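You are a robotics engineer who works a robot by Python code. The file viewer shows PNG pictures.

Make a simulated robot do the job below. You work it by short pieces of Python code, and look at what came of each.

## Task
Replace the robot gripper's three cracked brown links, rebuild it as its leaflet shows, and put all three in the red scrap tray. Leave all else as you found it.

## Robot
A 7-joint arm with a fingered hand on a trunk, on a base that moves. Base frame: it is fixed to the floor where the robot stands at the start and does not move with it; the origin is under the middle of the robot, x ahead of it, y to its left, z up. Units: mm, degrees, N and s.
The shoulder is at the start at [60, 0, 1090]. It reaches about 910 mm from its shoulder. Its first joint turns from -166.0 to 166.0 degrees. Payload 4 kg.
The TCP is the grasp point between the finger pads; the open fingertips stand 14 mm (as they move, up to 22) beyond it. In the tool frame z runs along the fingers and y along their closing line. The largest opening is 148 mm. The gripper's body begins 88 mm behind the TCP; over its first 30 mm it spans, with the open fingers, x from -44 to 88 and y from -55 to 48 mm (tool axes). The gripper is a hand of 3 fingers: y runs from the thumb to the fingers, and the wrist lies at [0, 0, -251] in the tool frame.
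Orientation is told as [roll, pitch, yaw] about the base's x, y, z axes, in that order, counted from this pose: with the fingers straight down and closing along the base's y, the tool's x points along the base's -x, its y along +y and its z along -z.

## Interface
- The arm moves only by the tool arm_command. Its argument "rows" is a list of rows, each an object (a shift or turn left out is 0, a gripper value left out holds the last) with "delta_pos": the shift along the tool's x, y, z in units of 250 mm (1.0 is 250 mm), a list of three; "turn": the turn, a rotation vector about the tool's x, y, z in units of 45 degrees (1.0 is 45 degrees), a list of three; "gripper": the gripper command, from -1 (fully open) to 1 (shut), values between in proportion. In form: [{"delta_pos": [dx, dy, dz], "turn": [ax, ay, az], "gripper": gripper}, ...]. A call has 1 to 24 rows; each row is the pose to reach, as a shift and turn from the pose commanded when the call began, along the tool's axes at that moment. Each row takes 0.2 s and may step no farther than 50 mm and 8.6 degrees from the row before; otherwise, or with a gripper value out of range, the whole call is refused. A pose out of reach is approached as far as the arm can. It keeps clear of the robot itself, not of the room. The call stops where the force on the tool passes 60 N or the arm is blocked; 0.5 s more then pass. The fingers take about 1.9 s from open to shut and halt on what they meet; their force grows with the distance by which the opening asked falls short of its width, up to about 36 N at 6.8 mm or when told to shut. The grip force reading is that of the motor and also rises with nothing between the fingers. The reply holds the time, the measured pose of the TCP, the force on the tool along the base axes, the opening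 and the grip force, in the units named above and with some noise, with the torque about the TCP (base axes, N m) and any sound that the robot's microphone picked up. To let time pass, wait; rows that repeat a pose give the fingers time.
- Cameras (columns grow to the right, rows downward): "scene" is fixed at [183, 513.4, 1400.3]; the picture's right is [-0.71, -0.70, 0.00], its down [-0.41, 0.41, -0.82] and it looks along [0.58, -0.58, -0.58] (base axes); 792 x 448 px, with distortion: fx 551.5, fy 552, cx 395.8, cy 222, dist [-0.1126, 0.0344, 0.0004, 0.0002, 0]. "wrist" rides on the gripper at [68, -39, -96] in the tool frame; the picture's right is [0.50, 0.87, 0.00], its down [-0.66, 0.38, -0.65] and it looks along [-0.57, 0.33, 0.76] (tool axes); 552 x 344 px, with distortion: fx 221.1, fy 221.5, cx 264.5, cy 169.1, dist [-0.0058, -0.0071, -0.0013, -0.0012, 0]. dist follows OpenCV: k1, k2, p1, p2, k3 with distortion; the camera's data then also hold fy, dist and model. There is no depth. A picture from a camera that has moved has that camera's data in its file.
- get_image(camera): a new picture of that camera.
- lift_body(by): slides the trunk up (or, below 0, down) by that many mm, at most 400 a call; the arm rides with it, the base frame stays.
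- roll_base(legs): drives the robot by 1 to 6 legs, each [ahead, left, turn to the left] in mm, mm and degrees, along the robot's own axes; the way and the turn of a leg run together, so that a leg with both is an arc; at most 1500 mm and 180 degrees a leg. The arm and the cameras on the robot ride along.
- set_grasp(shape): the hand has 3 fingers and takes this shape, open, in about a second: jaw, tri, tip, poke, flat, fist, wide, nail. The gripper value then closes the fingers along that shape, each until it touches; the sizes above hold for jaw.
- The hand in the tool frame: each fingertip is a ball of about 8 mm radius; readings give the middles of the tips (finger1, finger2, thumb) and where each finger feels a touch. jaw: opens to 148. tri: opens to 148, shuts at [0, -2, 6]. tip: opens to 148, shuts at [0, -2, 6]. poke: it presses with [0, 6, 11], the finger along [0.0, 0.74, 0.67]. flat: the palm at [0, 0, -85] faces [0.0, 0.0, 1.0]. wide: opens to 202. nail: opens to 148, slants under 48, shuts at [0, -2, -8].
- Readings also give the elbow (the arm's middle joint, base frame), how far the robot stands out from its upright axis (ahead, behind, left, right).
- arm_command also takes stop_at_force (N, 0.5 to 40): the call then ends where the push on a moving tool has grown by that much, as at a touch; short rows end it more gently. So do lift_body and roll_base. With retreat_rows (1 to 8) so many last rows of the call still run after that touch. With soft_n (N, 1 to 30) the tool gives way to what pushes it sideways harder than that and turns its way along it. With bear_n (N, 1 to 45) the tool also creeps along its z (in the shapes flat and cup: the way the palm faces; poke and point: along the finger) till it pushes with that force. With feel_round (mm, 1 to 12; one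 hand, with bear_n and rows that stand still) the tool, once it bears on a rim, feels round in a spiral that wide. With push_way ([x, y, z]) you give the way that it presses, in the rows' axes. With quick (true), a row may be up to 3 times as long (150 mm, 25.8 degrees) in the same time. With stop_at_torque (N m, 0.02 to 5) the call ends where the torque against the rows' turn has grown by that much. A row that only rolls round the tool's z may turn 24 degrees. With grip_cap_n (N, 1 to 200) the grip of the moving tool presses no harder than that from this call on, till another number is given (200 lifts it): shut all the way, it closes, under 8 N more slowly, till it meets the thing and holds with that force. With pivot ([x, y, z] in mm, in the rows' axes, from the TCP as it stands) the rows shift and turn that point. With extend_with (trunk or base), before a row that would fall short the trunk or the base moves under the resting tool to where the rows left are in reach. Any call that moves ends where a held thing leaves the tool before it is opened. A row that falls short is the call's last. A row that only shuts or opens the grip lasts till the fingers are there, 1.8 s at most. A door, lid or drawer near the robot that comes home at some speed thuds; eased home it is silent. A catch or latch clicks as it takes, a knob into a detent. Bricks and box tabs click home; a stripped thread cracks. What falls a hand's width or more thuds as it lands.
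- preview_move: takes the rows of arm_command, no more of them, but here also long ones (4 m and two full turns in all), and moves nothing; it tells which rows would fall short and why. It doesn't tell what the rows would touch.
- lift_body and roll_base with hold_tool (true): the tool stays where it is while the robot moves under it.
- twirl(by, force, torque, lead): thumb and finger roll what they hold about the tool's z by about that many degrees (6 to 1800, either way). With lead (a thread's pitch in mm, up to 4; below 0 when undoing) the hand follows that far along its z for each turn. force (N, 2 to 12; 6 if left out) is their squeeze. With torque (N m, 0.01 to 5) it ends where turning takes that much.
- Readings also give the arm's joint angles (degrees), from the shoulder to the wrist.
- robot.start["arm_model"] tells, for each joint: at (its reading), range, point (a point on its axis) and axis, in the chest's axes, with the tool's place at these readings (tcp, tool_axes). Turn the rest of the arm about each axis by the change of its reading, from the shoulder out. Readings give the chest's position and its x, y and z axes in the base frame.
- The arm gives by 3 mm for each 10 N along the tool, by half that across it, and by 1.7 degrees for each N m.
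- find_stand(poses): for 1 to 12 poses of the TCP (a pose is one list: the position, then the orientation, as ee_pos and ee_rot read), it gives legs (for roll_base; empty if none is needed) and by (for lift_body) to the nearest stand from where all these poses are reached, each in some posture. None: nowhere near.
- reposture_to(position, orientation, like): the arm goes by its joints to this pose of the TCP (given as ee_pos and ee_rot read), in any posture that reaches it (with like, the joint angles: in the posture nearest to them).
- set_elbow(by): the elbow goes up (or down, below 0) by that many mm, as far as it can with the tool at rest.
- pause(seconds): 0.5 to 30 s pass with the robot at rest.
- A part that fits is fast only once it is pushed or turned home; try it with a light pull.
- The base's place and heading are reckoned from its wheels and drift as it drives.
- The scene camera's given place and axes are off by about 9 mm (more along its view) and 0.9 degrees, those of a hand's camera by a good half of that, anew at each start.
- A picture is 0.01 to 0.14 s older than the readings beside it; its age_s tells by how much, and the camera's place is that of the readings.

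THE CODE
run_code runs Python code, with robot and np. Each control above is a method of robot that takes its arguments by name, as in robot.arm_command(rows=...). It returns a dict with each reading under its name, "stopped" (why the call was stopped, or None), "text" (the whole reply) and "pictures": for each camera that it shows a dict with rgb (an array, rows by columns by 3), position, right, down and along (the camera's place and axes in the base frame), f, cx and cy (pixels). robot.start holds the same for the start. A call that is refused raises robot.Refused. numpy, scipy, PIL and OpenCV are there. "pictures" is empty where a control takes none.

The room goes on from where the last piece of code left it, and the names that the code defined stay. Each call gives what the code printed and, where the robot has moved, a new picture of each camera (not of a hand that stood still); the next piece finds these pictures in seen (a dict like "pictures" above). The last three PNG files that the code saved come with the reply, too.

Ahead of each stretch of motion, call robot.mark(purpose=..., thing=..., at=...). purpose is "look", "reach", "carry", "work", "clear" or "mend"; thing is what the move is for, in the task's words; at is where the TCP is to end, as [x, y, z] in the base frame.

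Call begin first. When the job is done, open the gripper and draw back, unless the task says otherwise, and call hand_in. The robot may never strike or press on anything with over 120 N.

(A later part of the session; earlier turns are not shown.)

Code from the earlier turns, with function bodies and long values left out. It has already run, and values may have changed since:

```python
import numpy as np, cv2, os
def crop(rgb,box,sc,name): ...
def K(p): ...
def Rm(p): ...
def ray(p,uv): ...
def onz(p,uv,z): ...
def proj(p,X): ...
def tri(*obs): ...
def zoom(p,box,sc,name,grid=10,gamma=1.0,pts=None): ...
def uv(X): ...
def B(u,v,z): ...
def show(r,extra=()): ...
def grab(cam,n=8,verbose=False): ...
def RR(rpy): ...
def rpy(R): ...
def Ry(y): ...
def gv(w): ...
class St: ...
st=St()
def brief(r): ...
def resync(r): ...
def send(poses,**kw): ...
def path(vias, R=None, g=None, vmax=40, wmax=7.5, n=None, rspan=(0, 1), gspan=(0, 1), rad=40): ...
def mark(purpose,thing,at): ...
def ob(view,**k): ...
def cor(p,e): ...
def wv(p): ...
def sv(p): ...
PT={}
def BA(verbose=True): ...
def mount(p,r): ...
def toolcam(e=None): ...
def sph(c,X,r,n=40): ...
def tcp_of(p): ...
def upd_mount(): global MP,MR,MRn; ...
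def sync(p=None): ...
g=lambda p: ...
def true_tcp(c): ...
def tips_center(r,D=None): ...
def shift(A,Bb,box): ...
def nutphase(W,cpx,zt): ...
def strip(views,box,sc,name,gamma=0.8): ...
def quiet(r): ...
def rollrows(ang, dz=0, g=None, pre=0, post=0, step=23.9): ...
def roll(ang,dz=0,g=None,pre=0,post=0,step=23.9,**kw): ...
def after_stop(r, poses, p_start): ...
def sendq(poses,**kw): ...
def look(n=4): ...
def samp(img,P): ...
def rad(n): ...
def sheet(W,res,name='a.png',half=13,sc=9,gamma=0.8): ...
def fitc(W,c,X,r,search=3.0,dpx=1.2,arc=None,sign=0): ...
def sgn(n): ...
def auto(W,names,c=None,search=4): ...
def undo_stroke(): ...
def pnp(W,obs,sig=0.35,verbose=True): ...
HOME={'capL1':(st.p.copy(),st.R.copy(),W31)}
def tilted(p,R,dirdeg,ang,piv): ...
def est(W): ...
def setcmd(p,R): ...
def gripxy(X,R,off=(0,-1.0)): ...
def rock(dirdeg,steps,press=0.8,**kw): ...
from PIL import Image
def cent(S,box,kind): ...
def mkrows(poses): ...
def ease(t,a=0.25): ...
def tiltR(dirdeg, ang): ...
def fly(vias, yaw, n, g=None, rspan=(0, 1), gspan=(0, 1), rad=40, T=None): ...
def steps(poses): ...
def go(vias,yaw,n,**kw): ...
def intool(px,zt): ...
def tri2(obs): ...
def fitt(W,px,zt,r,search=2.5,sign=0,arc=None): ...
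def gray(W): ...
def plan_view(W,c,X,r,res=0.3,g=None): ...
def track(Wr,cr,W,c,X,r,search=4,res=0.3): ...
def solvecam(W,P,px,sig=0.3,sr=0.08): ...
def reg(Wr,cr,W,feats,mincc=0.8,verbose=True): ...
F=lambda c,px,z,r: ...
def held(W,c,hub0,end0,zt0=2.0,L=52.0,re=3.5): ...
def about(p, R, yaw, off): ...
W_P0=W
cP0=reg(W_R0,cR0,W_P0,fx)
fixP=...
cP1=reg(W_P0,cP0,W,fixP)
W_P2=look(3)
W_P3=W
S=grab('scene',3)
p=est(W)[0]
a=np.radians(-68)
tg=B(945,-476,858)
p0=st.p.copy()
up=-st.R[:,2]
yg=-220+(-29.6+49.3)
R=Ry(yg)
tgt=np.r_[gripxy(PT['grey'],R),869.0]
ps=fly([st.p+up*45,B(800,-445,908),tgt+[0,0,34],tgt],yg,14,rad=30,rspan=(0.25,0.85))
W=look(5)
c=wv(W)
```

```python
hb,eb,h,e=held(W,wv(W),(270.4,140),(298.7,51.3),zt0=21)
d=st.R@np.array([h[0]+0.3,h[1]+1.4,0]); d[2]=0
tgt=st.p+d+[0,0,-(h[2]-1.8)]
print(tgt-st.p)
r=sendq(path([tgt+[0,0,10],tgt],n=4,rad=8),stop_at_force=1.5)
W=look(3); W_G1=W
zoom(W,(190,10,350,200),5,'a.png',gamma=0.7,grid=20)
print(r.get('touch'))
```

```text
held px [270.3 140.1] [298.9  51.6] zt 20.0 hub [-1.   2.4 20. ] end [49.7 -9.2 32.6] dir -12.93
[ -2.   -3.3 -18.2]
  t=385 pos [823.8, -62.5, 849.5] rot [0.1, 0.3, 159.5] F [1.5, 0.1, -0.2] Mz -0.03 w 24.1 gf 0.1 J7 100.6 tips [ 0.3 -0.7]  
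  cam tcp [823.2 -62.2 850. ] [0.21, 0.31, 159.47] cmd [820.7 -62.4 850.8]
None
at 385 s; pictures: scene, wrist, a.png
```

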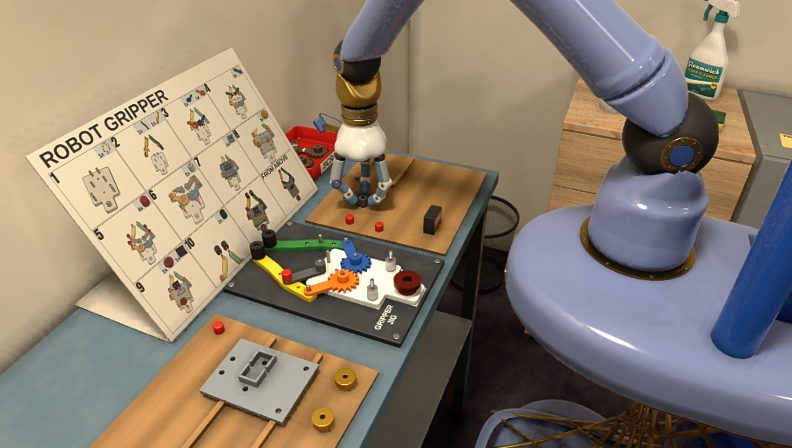

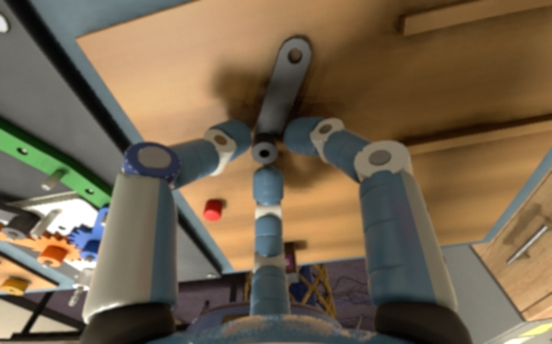

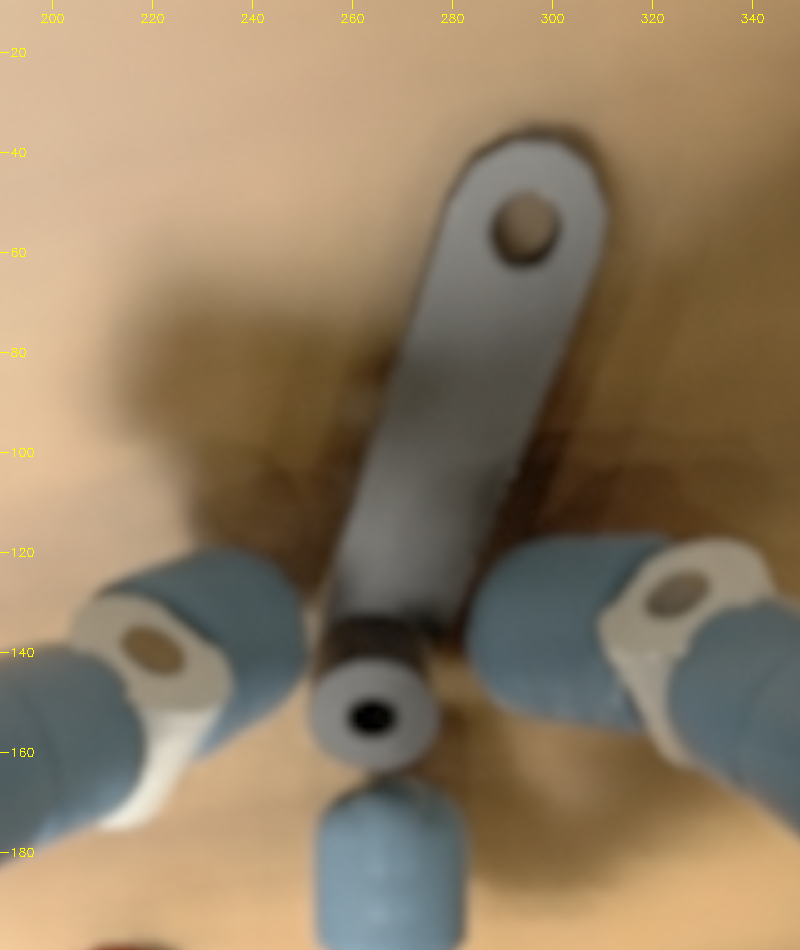

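```python
hb,eb,h,e=held(W,wv(W),(264,153),(294.6,55.5))
p0=st.p+st.R@np.array([h[0]+0.5,h[1]+1.4,0])+[0,0,-min(max(h[2]-1.6,0),2)]
print(p0-st.p)
r=sendq([(p0,st.R,gv(20)),(p0,st.R,1.0),(p0,st.R,1.0)],grip_cap_n=4.5)
print(r['fingertips'],r.get('touch'))
W=look(3); hb,eb,h,e=held(W,wv(W),(266,154.5),(295,55.5))
zoom(W,(190,10,350,200),5,'b.png',gamma=0.7,grid=20)
cP3=reg(W_P0,cP0,W_P3,fixP); cP2=reg(W_P0,cP0,W_P2,fixP)
hPin=(onz(cP0,(266,137.3),860.5)+onz(cP1,(268.2,157),860.5))/2; ePin=(onz(cP0,(295.3,49),853)+onz(cP1,(302.5,58.5),853))/2
print(uv(onz(cP0,(266,137.3),860.5)),uv(onz(cP1,(268.2,157),860.5)),uv(onz(cP0,(295.3,49),853)),uv(onz(cP1,(302.5,58.5),853)))
want=np.degrees(np.arctan2(*(ePin-hPin)[1::-1])); have=np.degrees(np.arctan2(*(eb-hb)[1::-1]))
y=st.yaw+want-have; print(want-22,have-22,y)
assert abs(y+220)<7 and r['gripper_width']>7
above=HOME['P'][0]+[0.5,0,32]
mark('carry','grey spare link',HOME['P'][0])
r=go([st.p+[0,0,62],above+[0,0,18],above],y,12,rad=25,rspan=(0.18,0.9))
W=look(6); W_G3=W
ims=[]
for WW in (W_P3,W):
    zoom(WW,(180,0,360,190),4,'t.png',gamma=0.7,grid=20); ims.append(np.array(Image.open('t.png')))
Image.fromarray(np.hstack(ims)).save('a.png')
```

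```text
held px [264.  153.2] [294.6  55.7] zt 3.0 hub [-1.2 -2.3  3. ] end [ 49.4 -14.1  15.6] dir -13.11
[-0.4  1.1 -1.4]
  t=387 pos [822.8, -60.2, 846.9] rot [0.1, 0.3, 159.5] F [-0.17, 0.05, -0.01] Mz -0.02 w 13.2 gf 4.3 J7 100.6 tips [-1.   0.1]  
[[10.7, 7.0, 5.0], [-12.8, 6.9, 5.5], [0.3, -13.5, 6.4]] [[5.7, 3.9, 5.5], [-6.6, 3.2, 4.9], [-0.9, -7.8, 6.2]]
  cam tcp [823.8 -58.5 846.1] [0.23, 0.4, 159.46] cmd [820.4 -61.2 849.4]
  held px [266.4 156.5] [297.   57.6] zt 0.1 hub [-0.8 -1.   0.1] end [ 49.7 -13.4  12.8] dir -13.75
  reg [('yh', 1.0, [-0.2, -0.1]), ('gh', 0.99, [-0.1, -0.0]), ('gh2', 0.92, [0.1, -0.2]), ('knob', 1.0, [0.2, 0.1]), ('bcorner', 0.95, [-0.3, 0.2]), ('servo', 0.99, [0.1, -0.2]), ('capR2', 0.99, [-0.2, 0.4]), ('scr', 1.0, [-0.1, -0.0]), ('blue', 0.94, [0.5, 0.1]), ('bh', 0.99, [-0.2, 0.1]), ('capL1', 1.0, [0.3, -0.1])] tcp [736.49, 97.67, 890.49]
  reg [('yh', 1.0, [0.2, 0.1]), ('gh', 0.98, [-0.0, 0.2]), ('gh2', 0.93, [0.1, 0.1]), ('knob', 1.0, [0.1, -0.2]), ('bcorner', 0.94, [-0.6, 0.8]), ('servo', 0.96, [1.1, 0.5]), ('capR2', 0.99, [-0.3, -0.1]), ('blue', 0.97, [-0.1, -1.0]), ('bh', 0.99, [0.1, -0.2]), ('capL1', 0.85, [-0.3, -0.1])] tcp [734.9, 97.85, 859.32]
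[ 719.  -183.7  860.5] [ 718.8 -183.4  860.5] [ 753.1 -223.6  853. ] [ 753.5 -223.4  853. ]
-49.368705004652405 -28.791819625776025 -220.8768853788764
  steps 27.3 3.2
  t=389 pos [734.0, 97.5, 890.6] rot [0.1, 0.5, 139.0] F [0.4, -0.6, -0.2] Mz 0.01 w 13.3 gf 4.4 J7 143.6 tips [-1.   0.1]  
  cam tcp [735.7  98.6 892.1] [0.07, 0.52, 139.06] cmd [732.5  96.7 894.4]
at 389 s; pictures: scene, wrist, b.png, t.png, a.png
```

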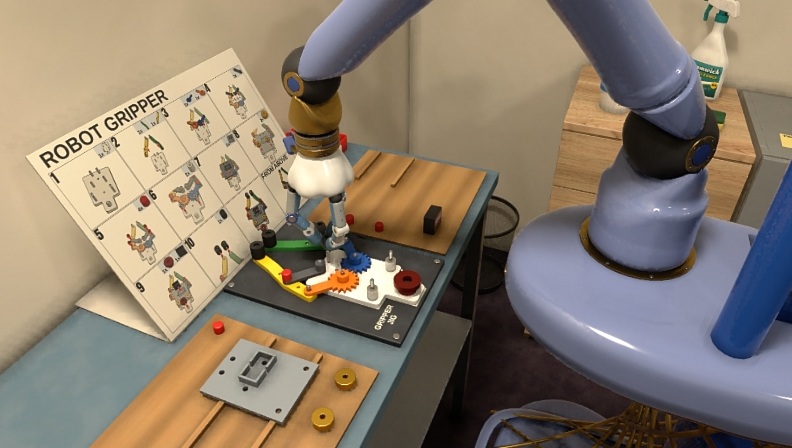

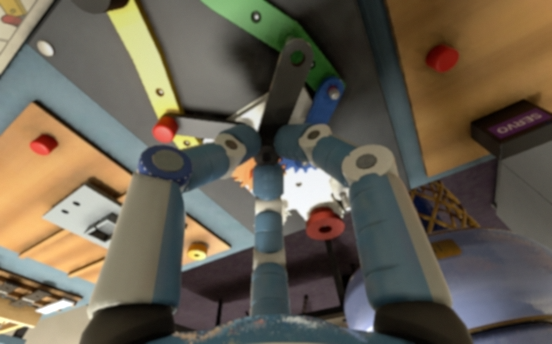

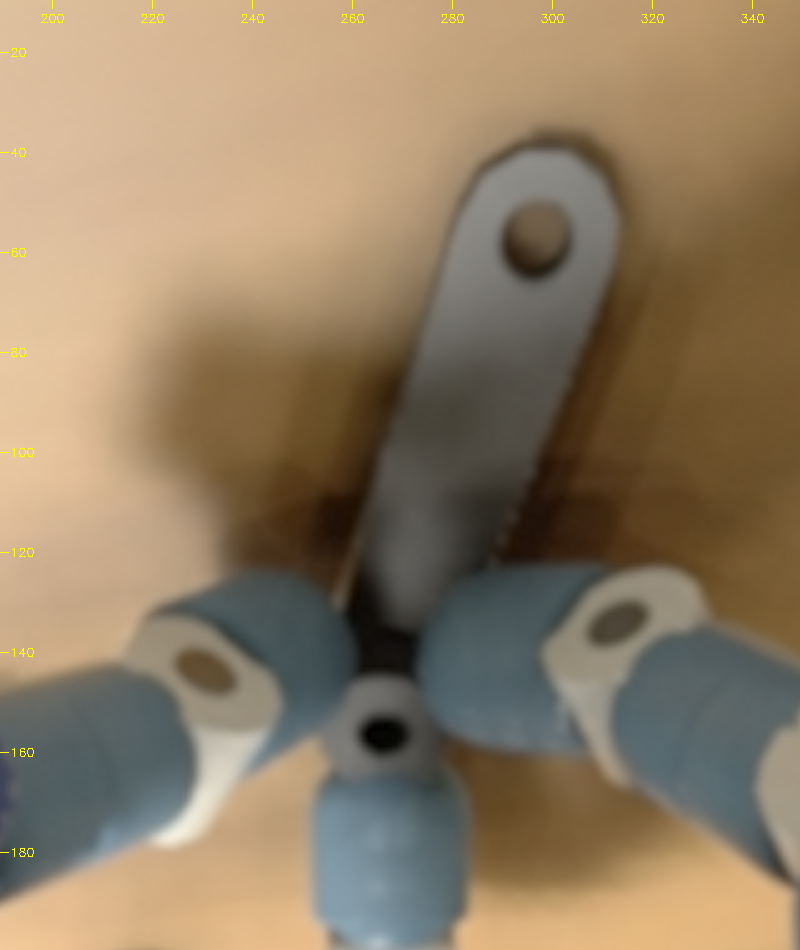

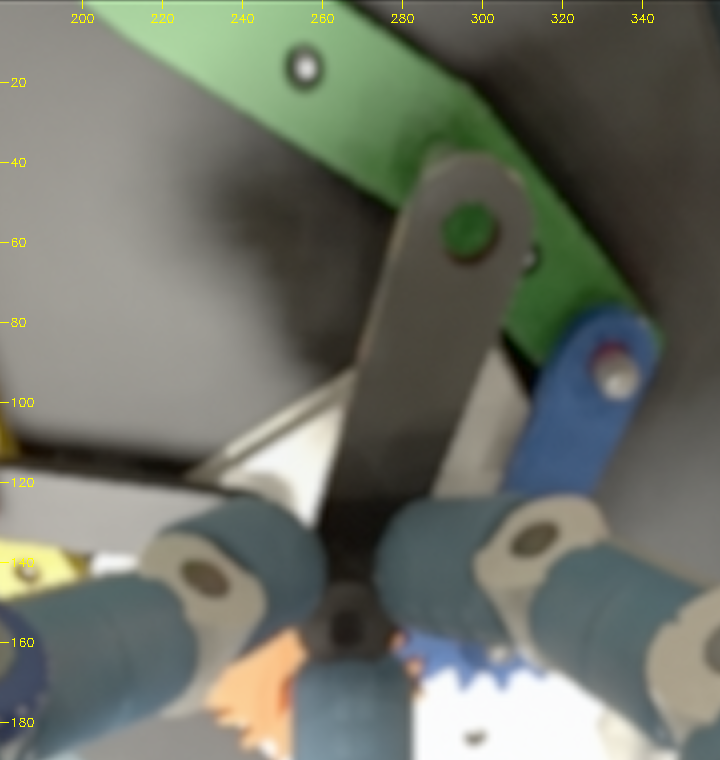

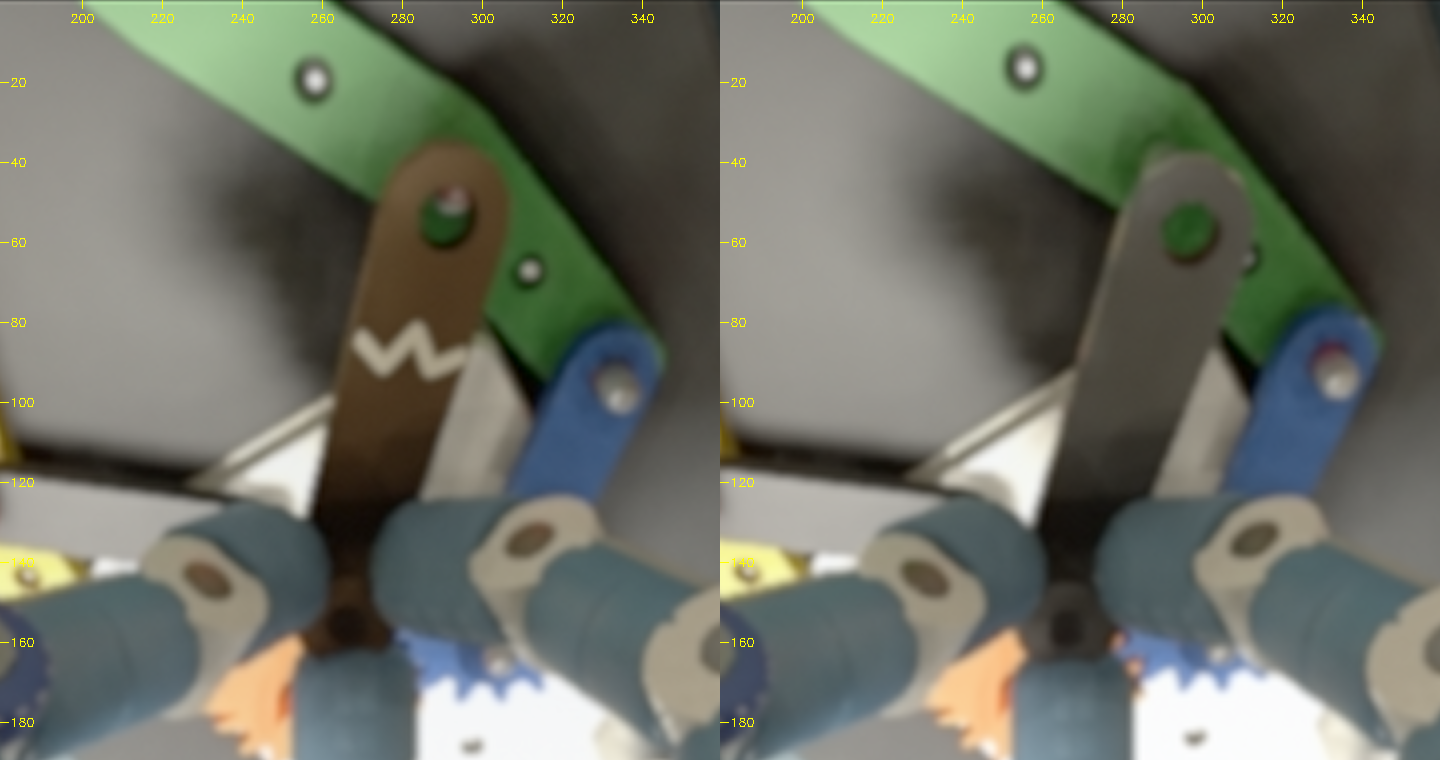

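```python
fixP.pop('servo',None)
c=reg(W_P0,cP0,W,fixP)
hb,eb,h,e=held(W,c,(266.4,156.5),(297,57.6),zt0=0.1); print('new',uv(hb),uv(eb),'pins',uv(hPin),uv(ePin))
hb0,eb0,_,_=held(W_P3,cP3,(266,156),(291.3,53.8),zt0=0.5); print('old',uv(hb0),uv(eb0))
# same with the grip depth found on the board
p,R=true_tcp(c)
for zt in (0.1,1.2):
    h1=intool((266.3,156.4),zt); e1=intool((297,57.6),zt+12.6); print(zt,uv(p+R@(h1+[0,0,18.6])),uv(p+R@(e1+[0,0,6])))
print(shift(W_P0,W_P3,(250,12,266,28)))
```

```text
reg [('yh', 0.99, [-0.1, -0.1]), ('gh', 0.99, [-0.1, -0.0]), ('knob', 1.0, [0.2, -0.1]), ('bcorner', 0.94, [-0.3, 0.1]), ('capR2', 0.99, [-0.0, 0.2]), ('scr', 1.0, [-0.1, -0.0]), ('blue', 0.97, [0.4, 0.0]), ('bh', 0.99, [-0.0, 0.1]), ('capL1', 1.0, [0.2, -0.2])] tcp [734.95, 97.7, 891.43]
  held px [266.1 157. ] [297.1  58.4] zt 0.1 hub [-1.1 -1.   0.1] end [ 49.5 -13.1  12.7] dir -13.45
new [ 718.5 -183.5  872.7] [ 752.1 -223.2  873.2] pins [ 718.9 -183.5  860.5] [ 753.3 -223.5  853. ]
  held px [265.8 155.8] [291.1  54.5] zt -0.0 hub [-0.4 -1.7 -0. ] end [ 49.5 -16.6  12.6] dir -16.67
old [ 720.8 -184.4  871.9] [ 757.2 -221.6  872.4]
0.1 [ 718.8 -183.8  872.7] [ 752.4 -223.3  873.2]
1.2 [ 718.  -183.3  871.6] [ 752.1 -223.3  872.1]
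[0.7, 0.61, 0.98]
at 389 s; pictures: none, as the robot has not moved
```

```python
st.yaw+=0.3; R=Ry(st.yaw); p0=st.p+B(0.9,0.0,0)
r=sendq([(p0+[0,0,-k],R,None) for k in (3,7,12,16.5)],stop_at_force=1.5)
W=look(5); c=reg(W_P0,cP0,W,fixP)
hb,eb,h,e=held(W,c,(266.2,156.8),(297,58),zt0=0.1); print('hub bottom',uv(hb),'end bottom',uv(eb))
zoom(W,(190,10,350,200),5,'a.png',gamma=0.6,grid=20)
S=grab('scene',4); zoom(S,(270,210,390,290),8,'b.png',gamma=0.7)
```

```text
t=390 pos [734.9, 99.1, 875.1] rot [0.1, 0.5, 139.7] F [-0.6, 0.0, -0.2] Mz -0.02 w 14.0 gf 4.4 J7 142.0 tips [-0.9 -0.6]  
  cam tcp [736.8  98.7 874.3] [0.08, 0.45, 139.58] cmd [733.3  97.  877.9]
  reg [('yh', 1.0, [-0.1, -0.0]), ('gh', 0.99, [-0.1, 0.2]), ('gh2', 0.91, [0.2, -0.1]), ('knob', 1.0, [0.1, -0.1]), ('bcorner', 0.94, [-0.5, 0.5]), ('capR2', 1.0, [0.1, 0.0]), ('scr', 1.0, [-0.1, -0.0]), ('blue', 0.97, [0.1, -0.3]), ('bh', 0.99, [-0.1, 0.0]), ('capL1', 1.0, [0.1, -0.1])] tcp [737.17, 98.35, 875.76]
  held px [265.1 160.9] [300.1  60.8] zt -4.3 hub [-0.9 -1.9 -4.3] end [ 50.  -12.4   8.3] dir -11.75
hub bottom [ 721.6 -183.4  861.5] end bottom [ 754.4 -223.8  861.9]
at 391 s; pictures: scene, wrist, a.png, b.png
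```

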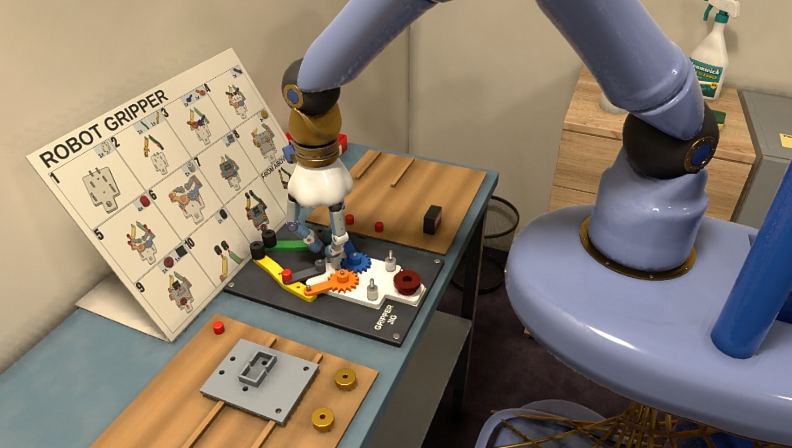

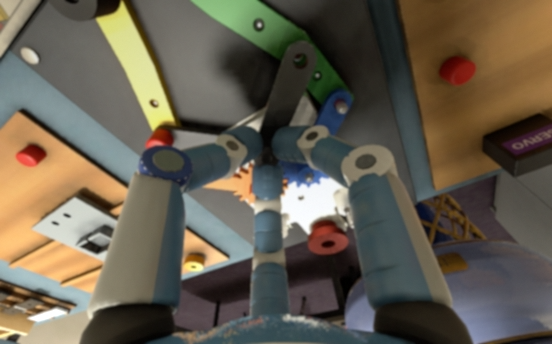

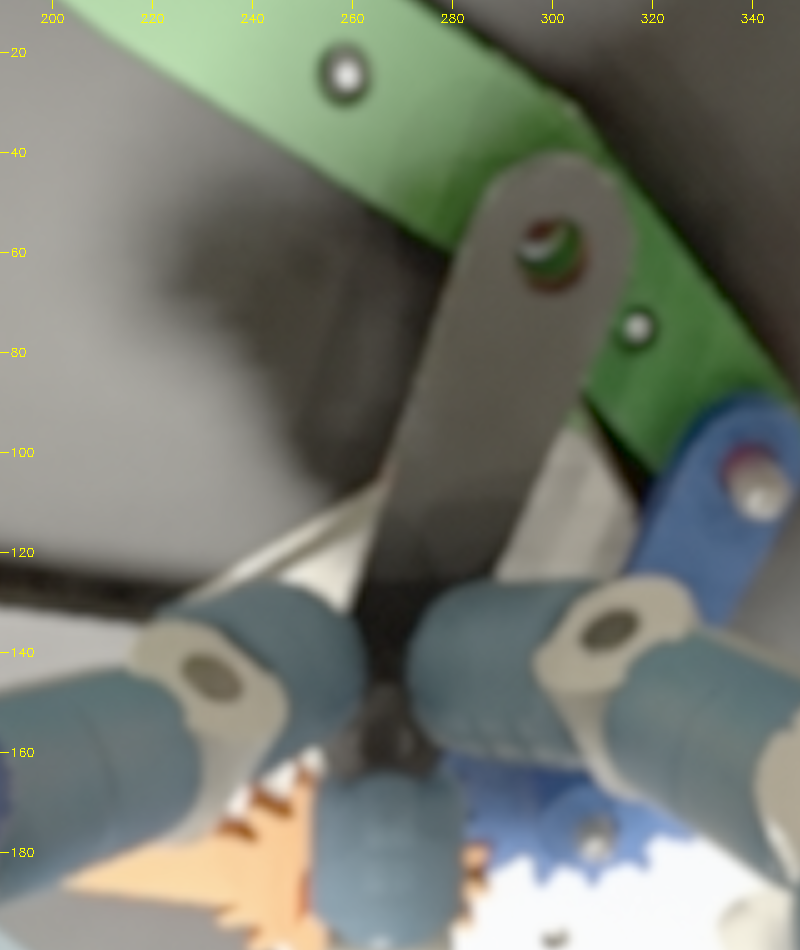

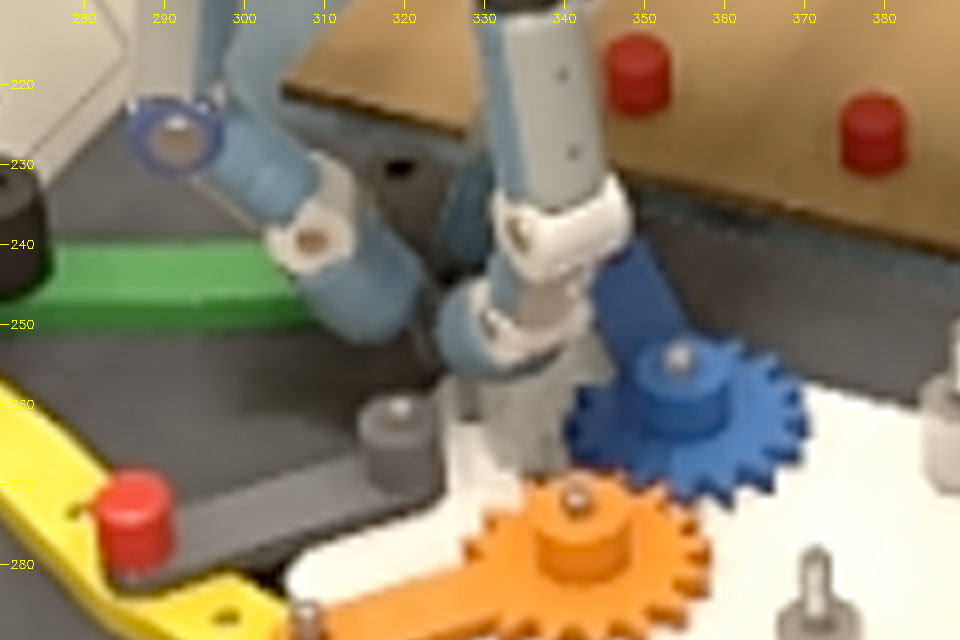

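```python
p0=st.p+[-1.9,-0.5,0]
r=sendq([(p0+[0,0,-k],st.R,None) for k in (0.7,2)],stop_at_force=1.5)
W=look(6); c=reg(W_P0,cP0,W,fixP)
p,R=true_tcp(c); q2,e1,_=fitt(W,(298,58.5),13.2,3.5,4); print(q2,uv(p+R@(e1+[0,0,6])),uv(ePin))
zoom(W,(190,10,350,200),5,'a.png',gamma=0.5,grid=20)
```

```text
t=391 pos [733.4, 95.9, 873.2] rot [0.0, 0.5, 139.7] F [0.6, -0.1, 1.1] Mz 0.01 w 13.3 gf 4.1 J7 141.9 tips [-1.2 -1. ]  
  cam tcp [733.6  98.3 872.6] [0.04, 0.55, 139.57] cmd [731.4  96.5 875.9]
  reg [('yh', 1.0, [-0.1, 0.0]), ('gh', 0.98, [-0.1, 0.3]), ('gh2', 0.91, [0.3, -0.1]), ('knob', 1.0, [-0.0, -0.1]), ('bcorner', 0.94, [-0.7, 0.2]), ('capR2', 0.99, [0.1, -0.1]), ('scr', 1.0, [0.0, -0.1]), ('blue', 0.97, [0.1, -0.2]), ('bh', 0.99, [-0.1, 0.2]), ('capL1', 1.0, [0.0, -0.1])] tcp [734.77, 97.22, 873.21]
[297.1  58.1] [ 752.1 -223.2  854.5] [ 753.3 -223.5  853. ]
at 391 s; pictures: scene, wrist, a.png
```

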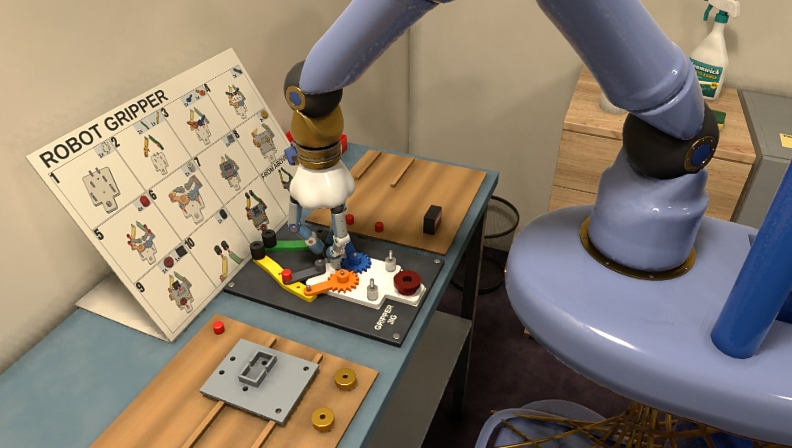

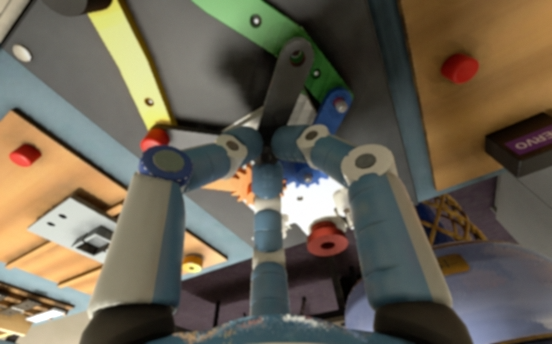

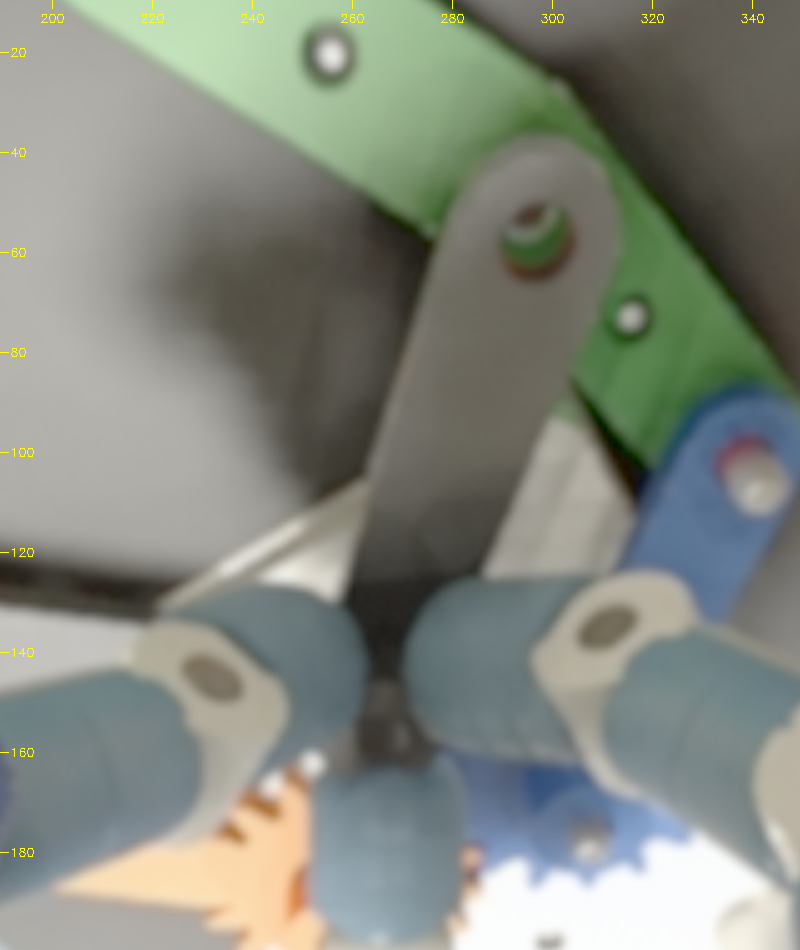

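```python
p1=st.p+B(0.5,-0.2,0)
mark('work','grey spare link',p1+[0,0,-15])
r=sendq([(p1+[0,0,-k],st.R,None) for k in (2.5,5,7.5)],stop_at_force=2)
W=look(5); c=reg(W_P0,cP0,W,fixP)
zoom(W,(190,10,350,200),5,'a.png',gamma=0.5,grid=20)
```

```text
t=392 pos [733.7, 97.7, 865.5] rot [0.0, 0.5, 139.7] F [-0.4, -0.7, -0.1] Mz 0.0 w 12.8 gf 4.5 J7 141.4 tips [-1.  -0.5]  
  cam tcp [734.6  98.8 864.7] [0.05, 0.43, 139.51] cmd [731.9  96.5 868.4]
  reg [('yh', 1.0, [-0.1, -0.0]), ('gh', 0.98, [0.0, 0.4]), ('gh2', 0.86, [0.0, 0.1]), ('knob', 1.0, [-0.1, -0.1]), ('bcorner', 0.93, [-0.4, 0.6]), ('capR2', 0.99, [0.3, -0.2]), ('scr', 0.99, [0.0, -0.0]), ('blue', 0.98, [0.0, -0.3]), ('bh', 0.99, [-0.1, -0.0]), ('capL1', 1.0, [0.0, -0.1])] tcp [735.64, 97.99, 864.91]
at 393 s; pictures: scene, wrist, a.png
```

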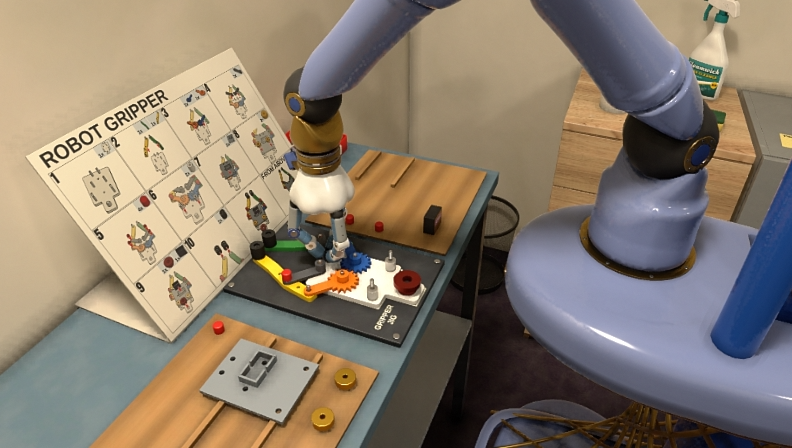

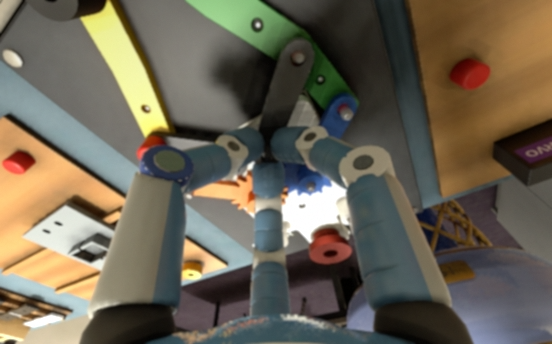

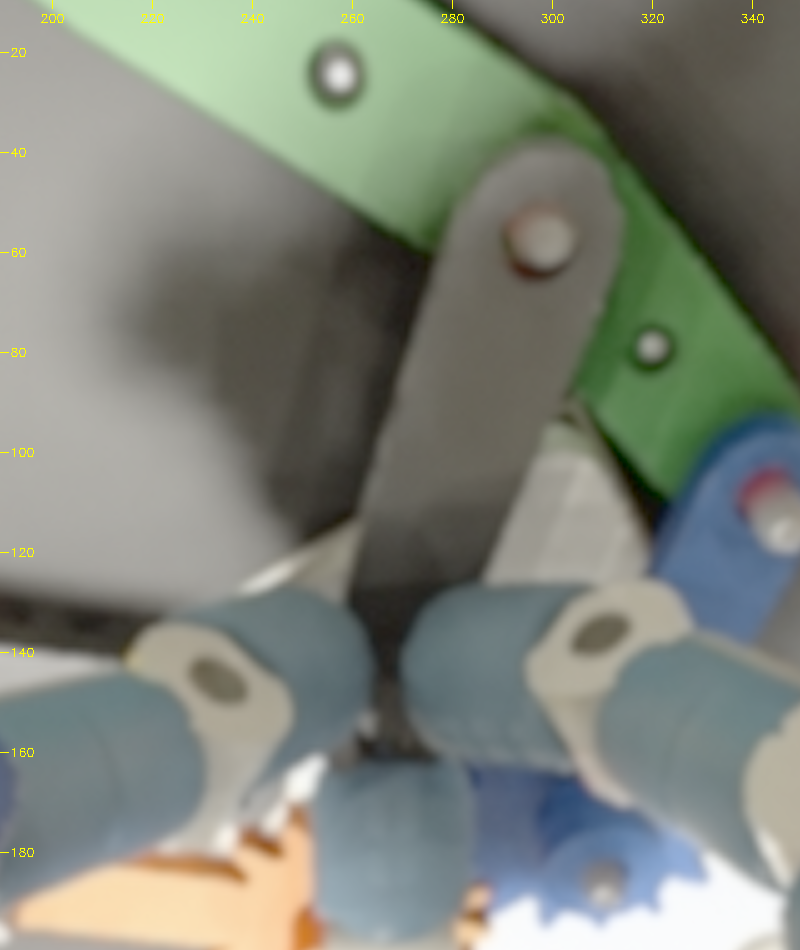

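```python
p1=st.p.copy()
r=sendq([(p1+[0,0,-k],st.R,None) for k in (3,5.5,7.5,8.5)],stop_at_force=4)
W=look(3); c=reg(W_P0,cP0,W,fixP)
zoom(W,(190,10,350,200),5,'b.png',gamma=0.5,grid=20)
p0=st.p.copy()
mark('clear','grey spare link',p0+[0,0,24])
r=sendq([(p0+[0,0,0.5],st.R,gv(17)),(p0+[0,0,1],st.R,gv(21)),(p0+[0,0,1.5],st.R,gv(24)),(p0+[0,0,5],st.R,gv(24)),(p0+[0,0,14],st.R,gv(24)),(p0+[0,0,22],st.R,gv(24))])
W=look(6); W_G5=W; c=reg(W_P0,cP0,W,fixP); cG5=c
ims=[]
for WW in (W_P0,W):
    zoom(WW,(200,0,380,200),4,'t.png',gamma=0.6,grid=20); ims.append(np.array(Image.open('t.png')))
Image.fromarray(np.hstack(ims)).save('a.png')
```

```text
t=394 pos [734.9, 96.2, 857.9] rot [0.0, 0.5, 139.7] F [0.4, 0.3, 0.8] Mz 0.02 w 12.8 gf 4.6 J7 140.7 tips [ 0.1 -0.6]  
  cam tcp [734.7  96.5 857.6] [-0.06, 0.5, 139.51] cmd [731.9  96.5 859.9]
  reg [('yh', 1.0, [0.2, 0.1]), ('gh', 0.98, [-0.1, 0.1]), ('gh2', 0.96, [0.1, 0.1]), ('knob', 1.0, [0.0, 0.0]), ('bcorner', 0.93, [-0.5, 0.9]), ('capR2', 0.99, [0.3, -0.1]), ('blue', 0.97, [-0.4, -1.2]), ('bh', 1.0, [0.1, 0.2]), ('capL1', 0.86, [-0.1, -0.4])] tcp [735.6, 96.91, 858.3]
  t=396 pos [733.8, 96.9, 879.8] rot [-0.1, 0.6, 139.6] F [-0.2, 0.2, 0.2] Mz 0.0 w 23.9 gf 0.1 J7 142.3 tips [-0.3 -0.2]  
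  cam tcp [734.1  98.  879.2] [-0.06, 0.53, 139.5] cmd [731.9  96.5 881.9]
  reg [('yh', 1.0, [-0.1, 0.1]), ('gh', 0.99, [-0.1, -0.1]), ('gh2', 0.97, [0.0, -0.0]), ('knob', 1.0, [-0.0, 0.1]), ('bcorner', 0.95, [-0.6, 0.2]), ('capR2', 0.99, [0.1, 0.0]), ('scr', 1.0, [0.1, -0.0]), ('blue', 0.98, [0.2, -0.3]), ('bh', 0.99, [-0.1, 0.1]), ('capL1', 1.0, [0.1, -0.1])] tcp [734.52, 97.28, 877.98]
at 396 s; pictures: scene, wrist, b.png, t.png, a.png
```

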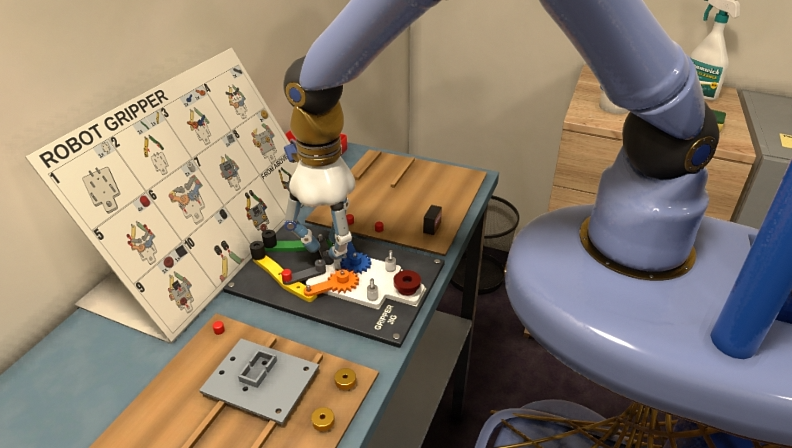

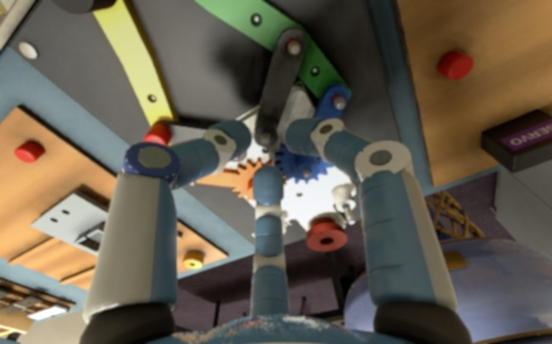

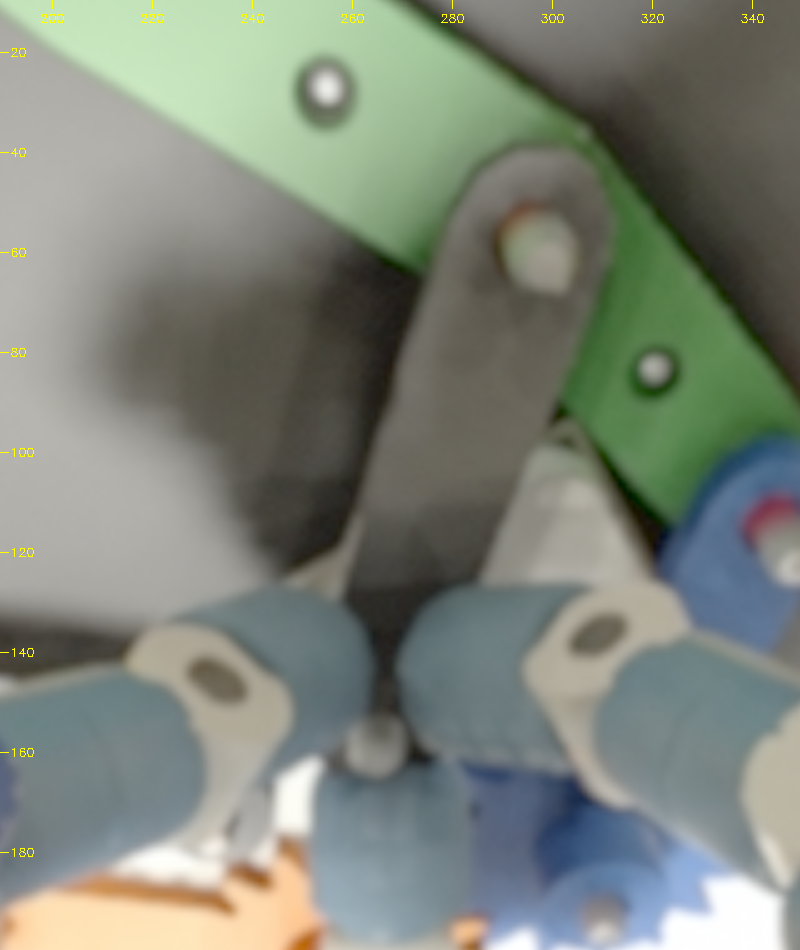

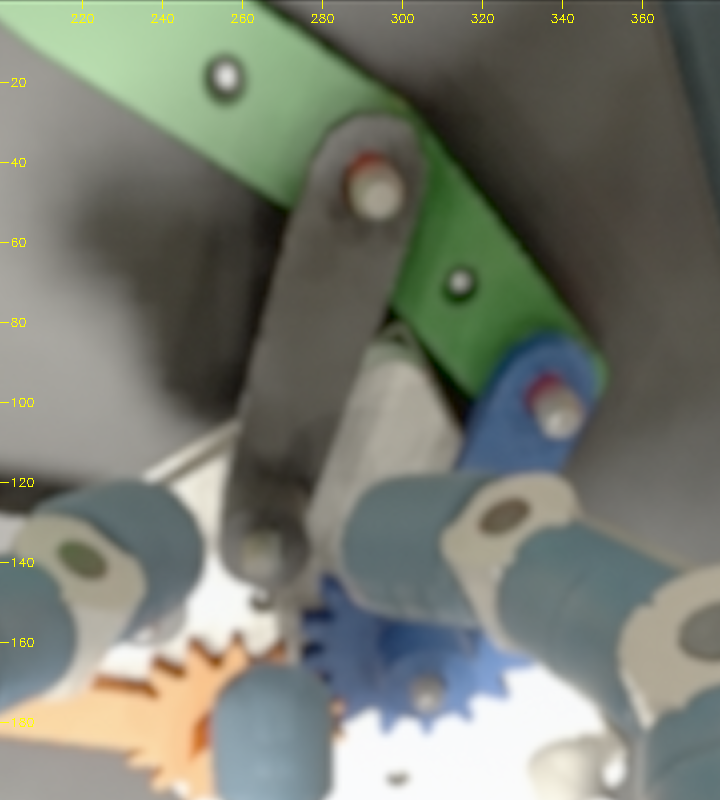

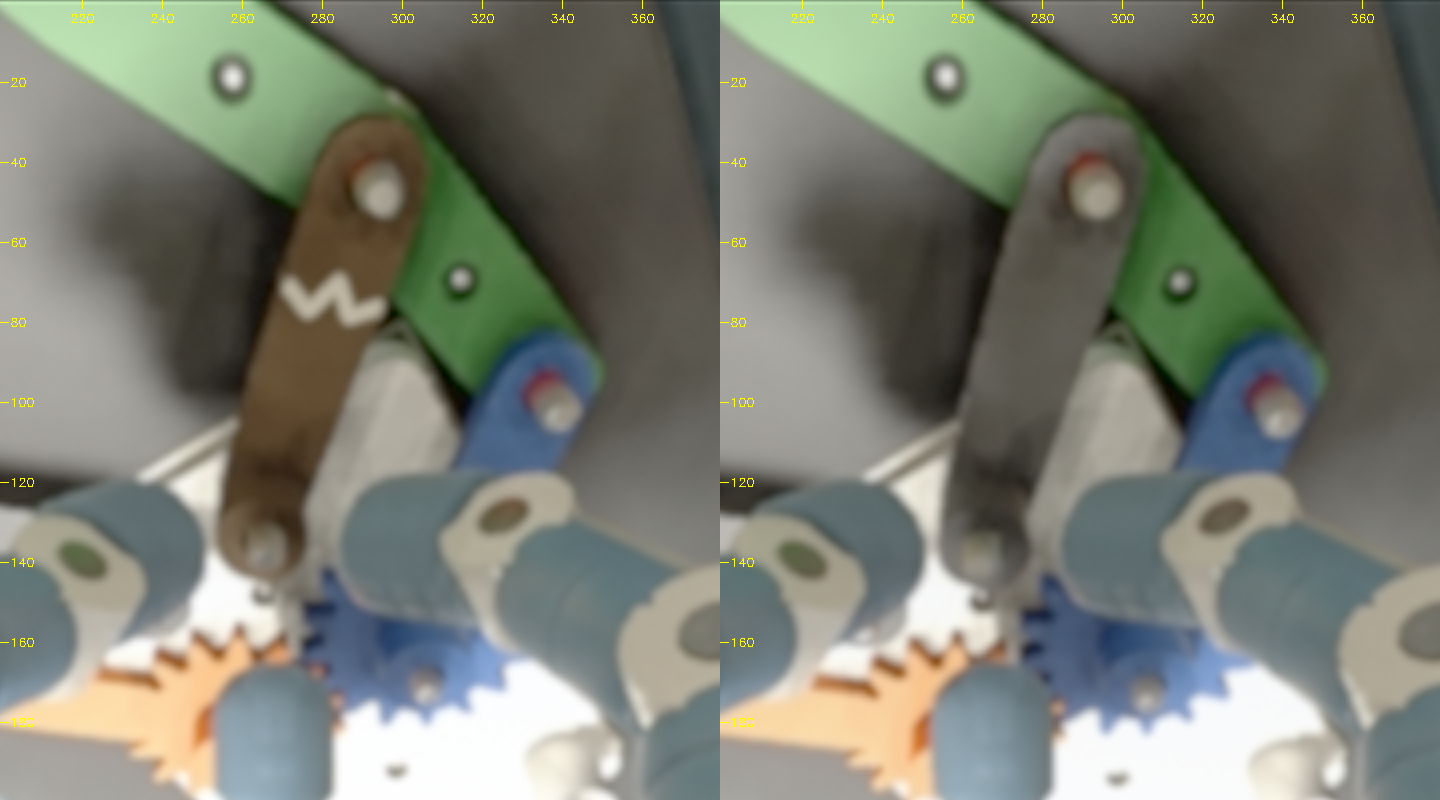

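```python
X=onz(cG5,(458,68),838.9); q,_=fitc(W_G5,cG5,X,7,3); X=onz(cG5,q,838.9); print(q,uv(X))
off=st.p-true_tcp(cG5)[0]; print('command minus true',off)
R=Ry(-178); tgt=np.r_[gripxy(X,R),862.0]+off*[0.8,0.8,0.8]
mark('reach','red cap for the grey link',np.r_[tgt[:2],841])
r=go([st.p+[0,0,8],tgt+[0,0,26],tgt],-178,9,rad=20,g=gv(23))
W=look(4); W_C0=W
zoom(W,(215,90,325,190),7,'a.png',gamma=0.7,pts=proj(wv(W),[X]))
```

```text
[460.1  67.9] [ 685.3 -305.7  838.9]
command minus true [-2.6 -0.7  3.9]
  steps 22.4 6.3
  t=398 pos [749.1, -28.5, 860.4] rot [0.3, 0.2, -177.9] F [-0.4, -0.7, -0.1] Mz 0.04 w 23.9 gf 0.0 J7 88.3 tips [-0.3 -0.2]  
  cam tcp [749.9 -27.1 860.2] [0.3, 0.13, -177.88] cmd [747.9 -28.3 865.1]
at 398 s; pictures: scene, wrist, a.png
```

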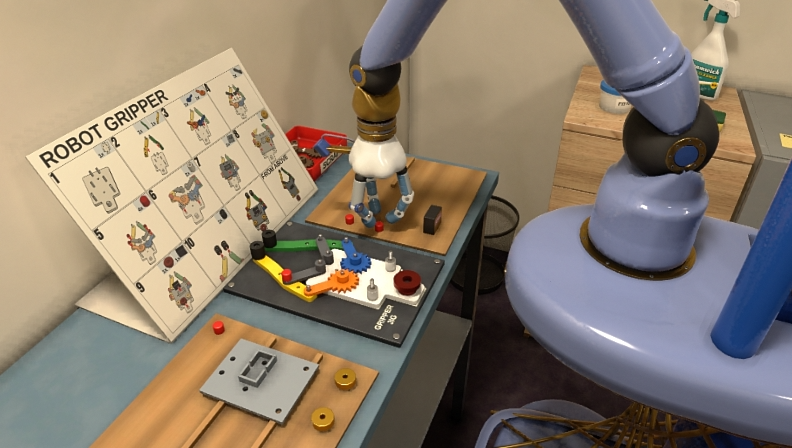

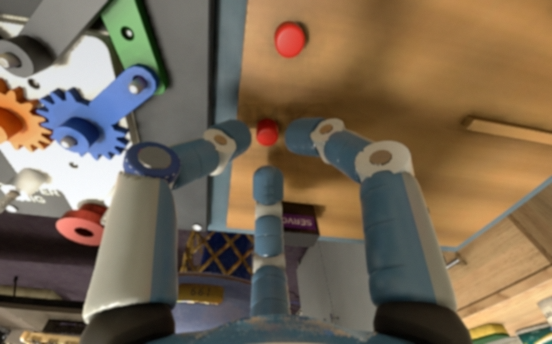

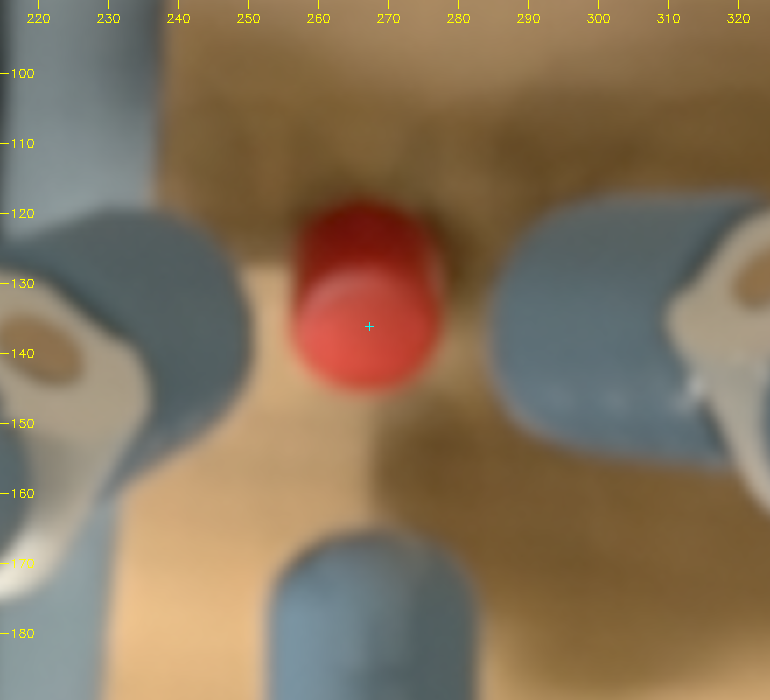

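```python
q,h,ring=fitt(W,(267,136.5),21.4,7.0); print(q,h)
d=st.R@np.array([h[0]+0.3,h[1]+1.2,0]); d[2]=0
tgt=st.p+d+[0,0,-18.6]
mark('reach','red cap for the blue link',np.r_[tgt[:2],841])
r=sendq(path([tgt+[0,0,9],tgt],n=4,rad=8),stop_at_force=1.5)
W=look(4); W_C1=W
q,h,ring=fitt(W,(266.5,153.5),2.7,7.0,4); print(q,h,r.get('touch'))
zoom(W,(215,90,325,190),7,'a.png',gamma=0.7,pts=list(ring[::4]))
```

```text
[266.6 136.6] [-0.7 -0.6 21.4]
  t=399 pos [749.5, -29.0, 843.2] rot [0.3, 0.2, -178.0] F [0.8, -0.5, -0.6] Mz 0.01 w 23.9 gf 0.1 J7 87.1 tips [-0.3 -0.2]  
  cam tcp [750.3 -26.6 841.8] [0.31, 0.22, -177.94] cmd [747.5 -28.9 846.5]
[268.5 155.2] [-1.   0.6  2.7] None
at 399 s; pictures: scene, wrist, a.png
```

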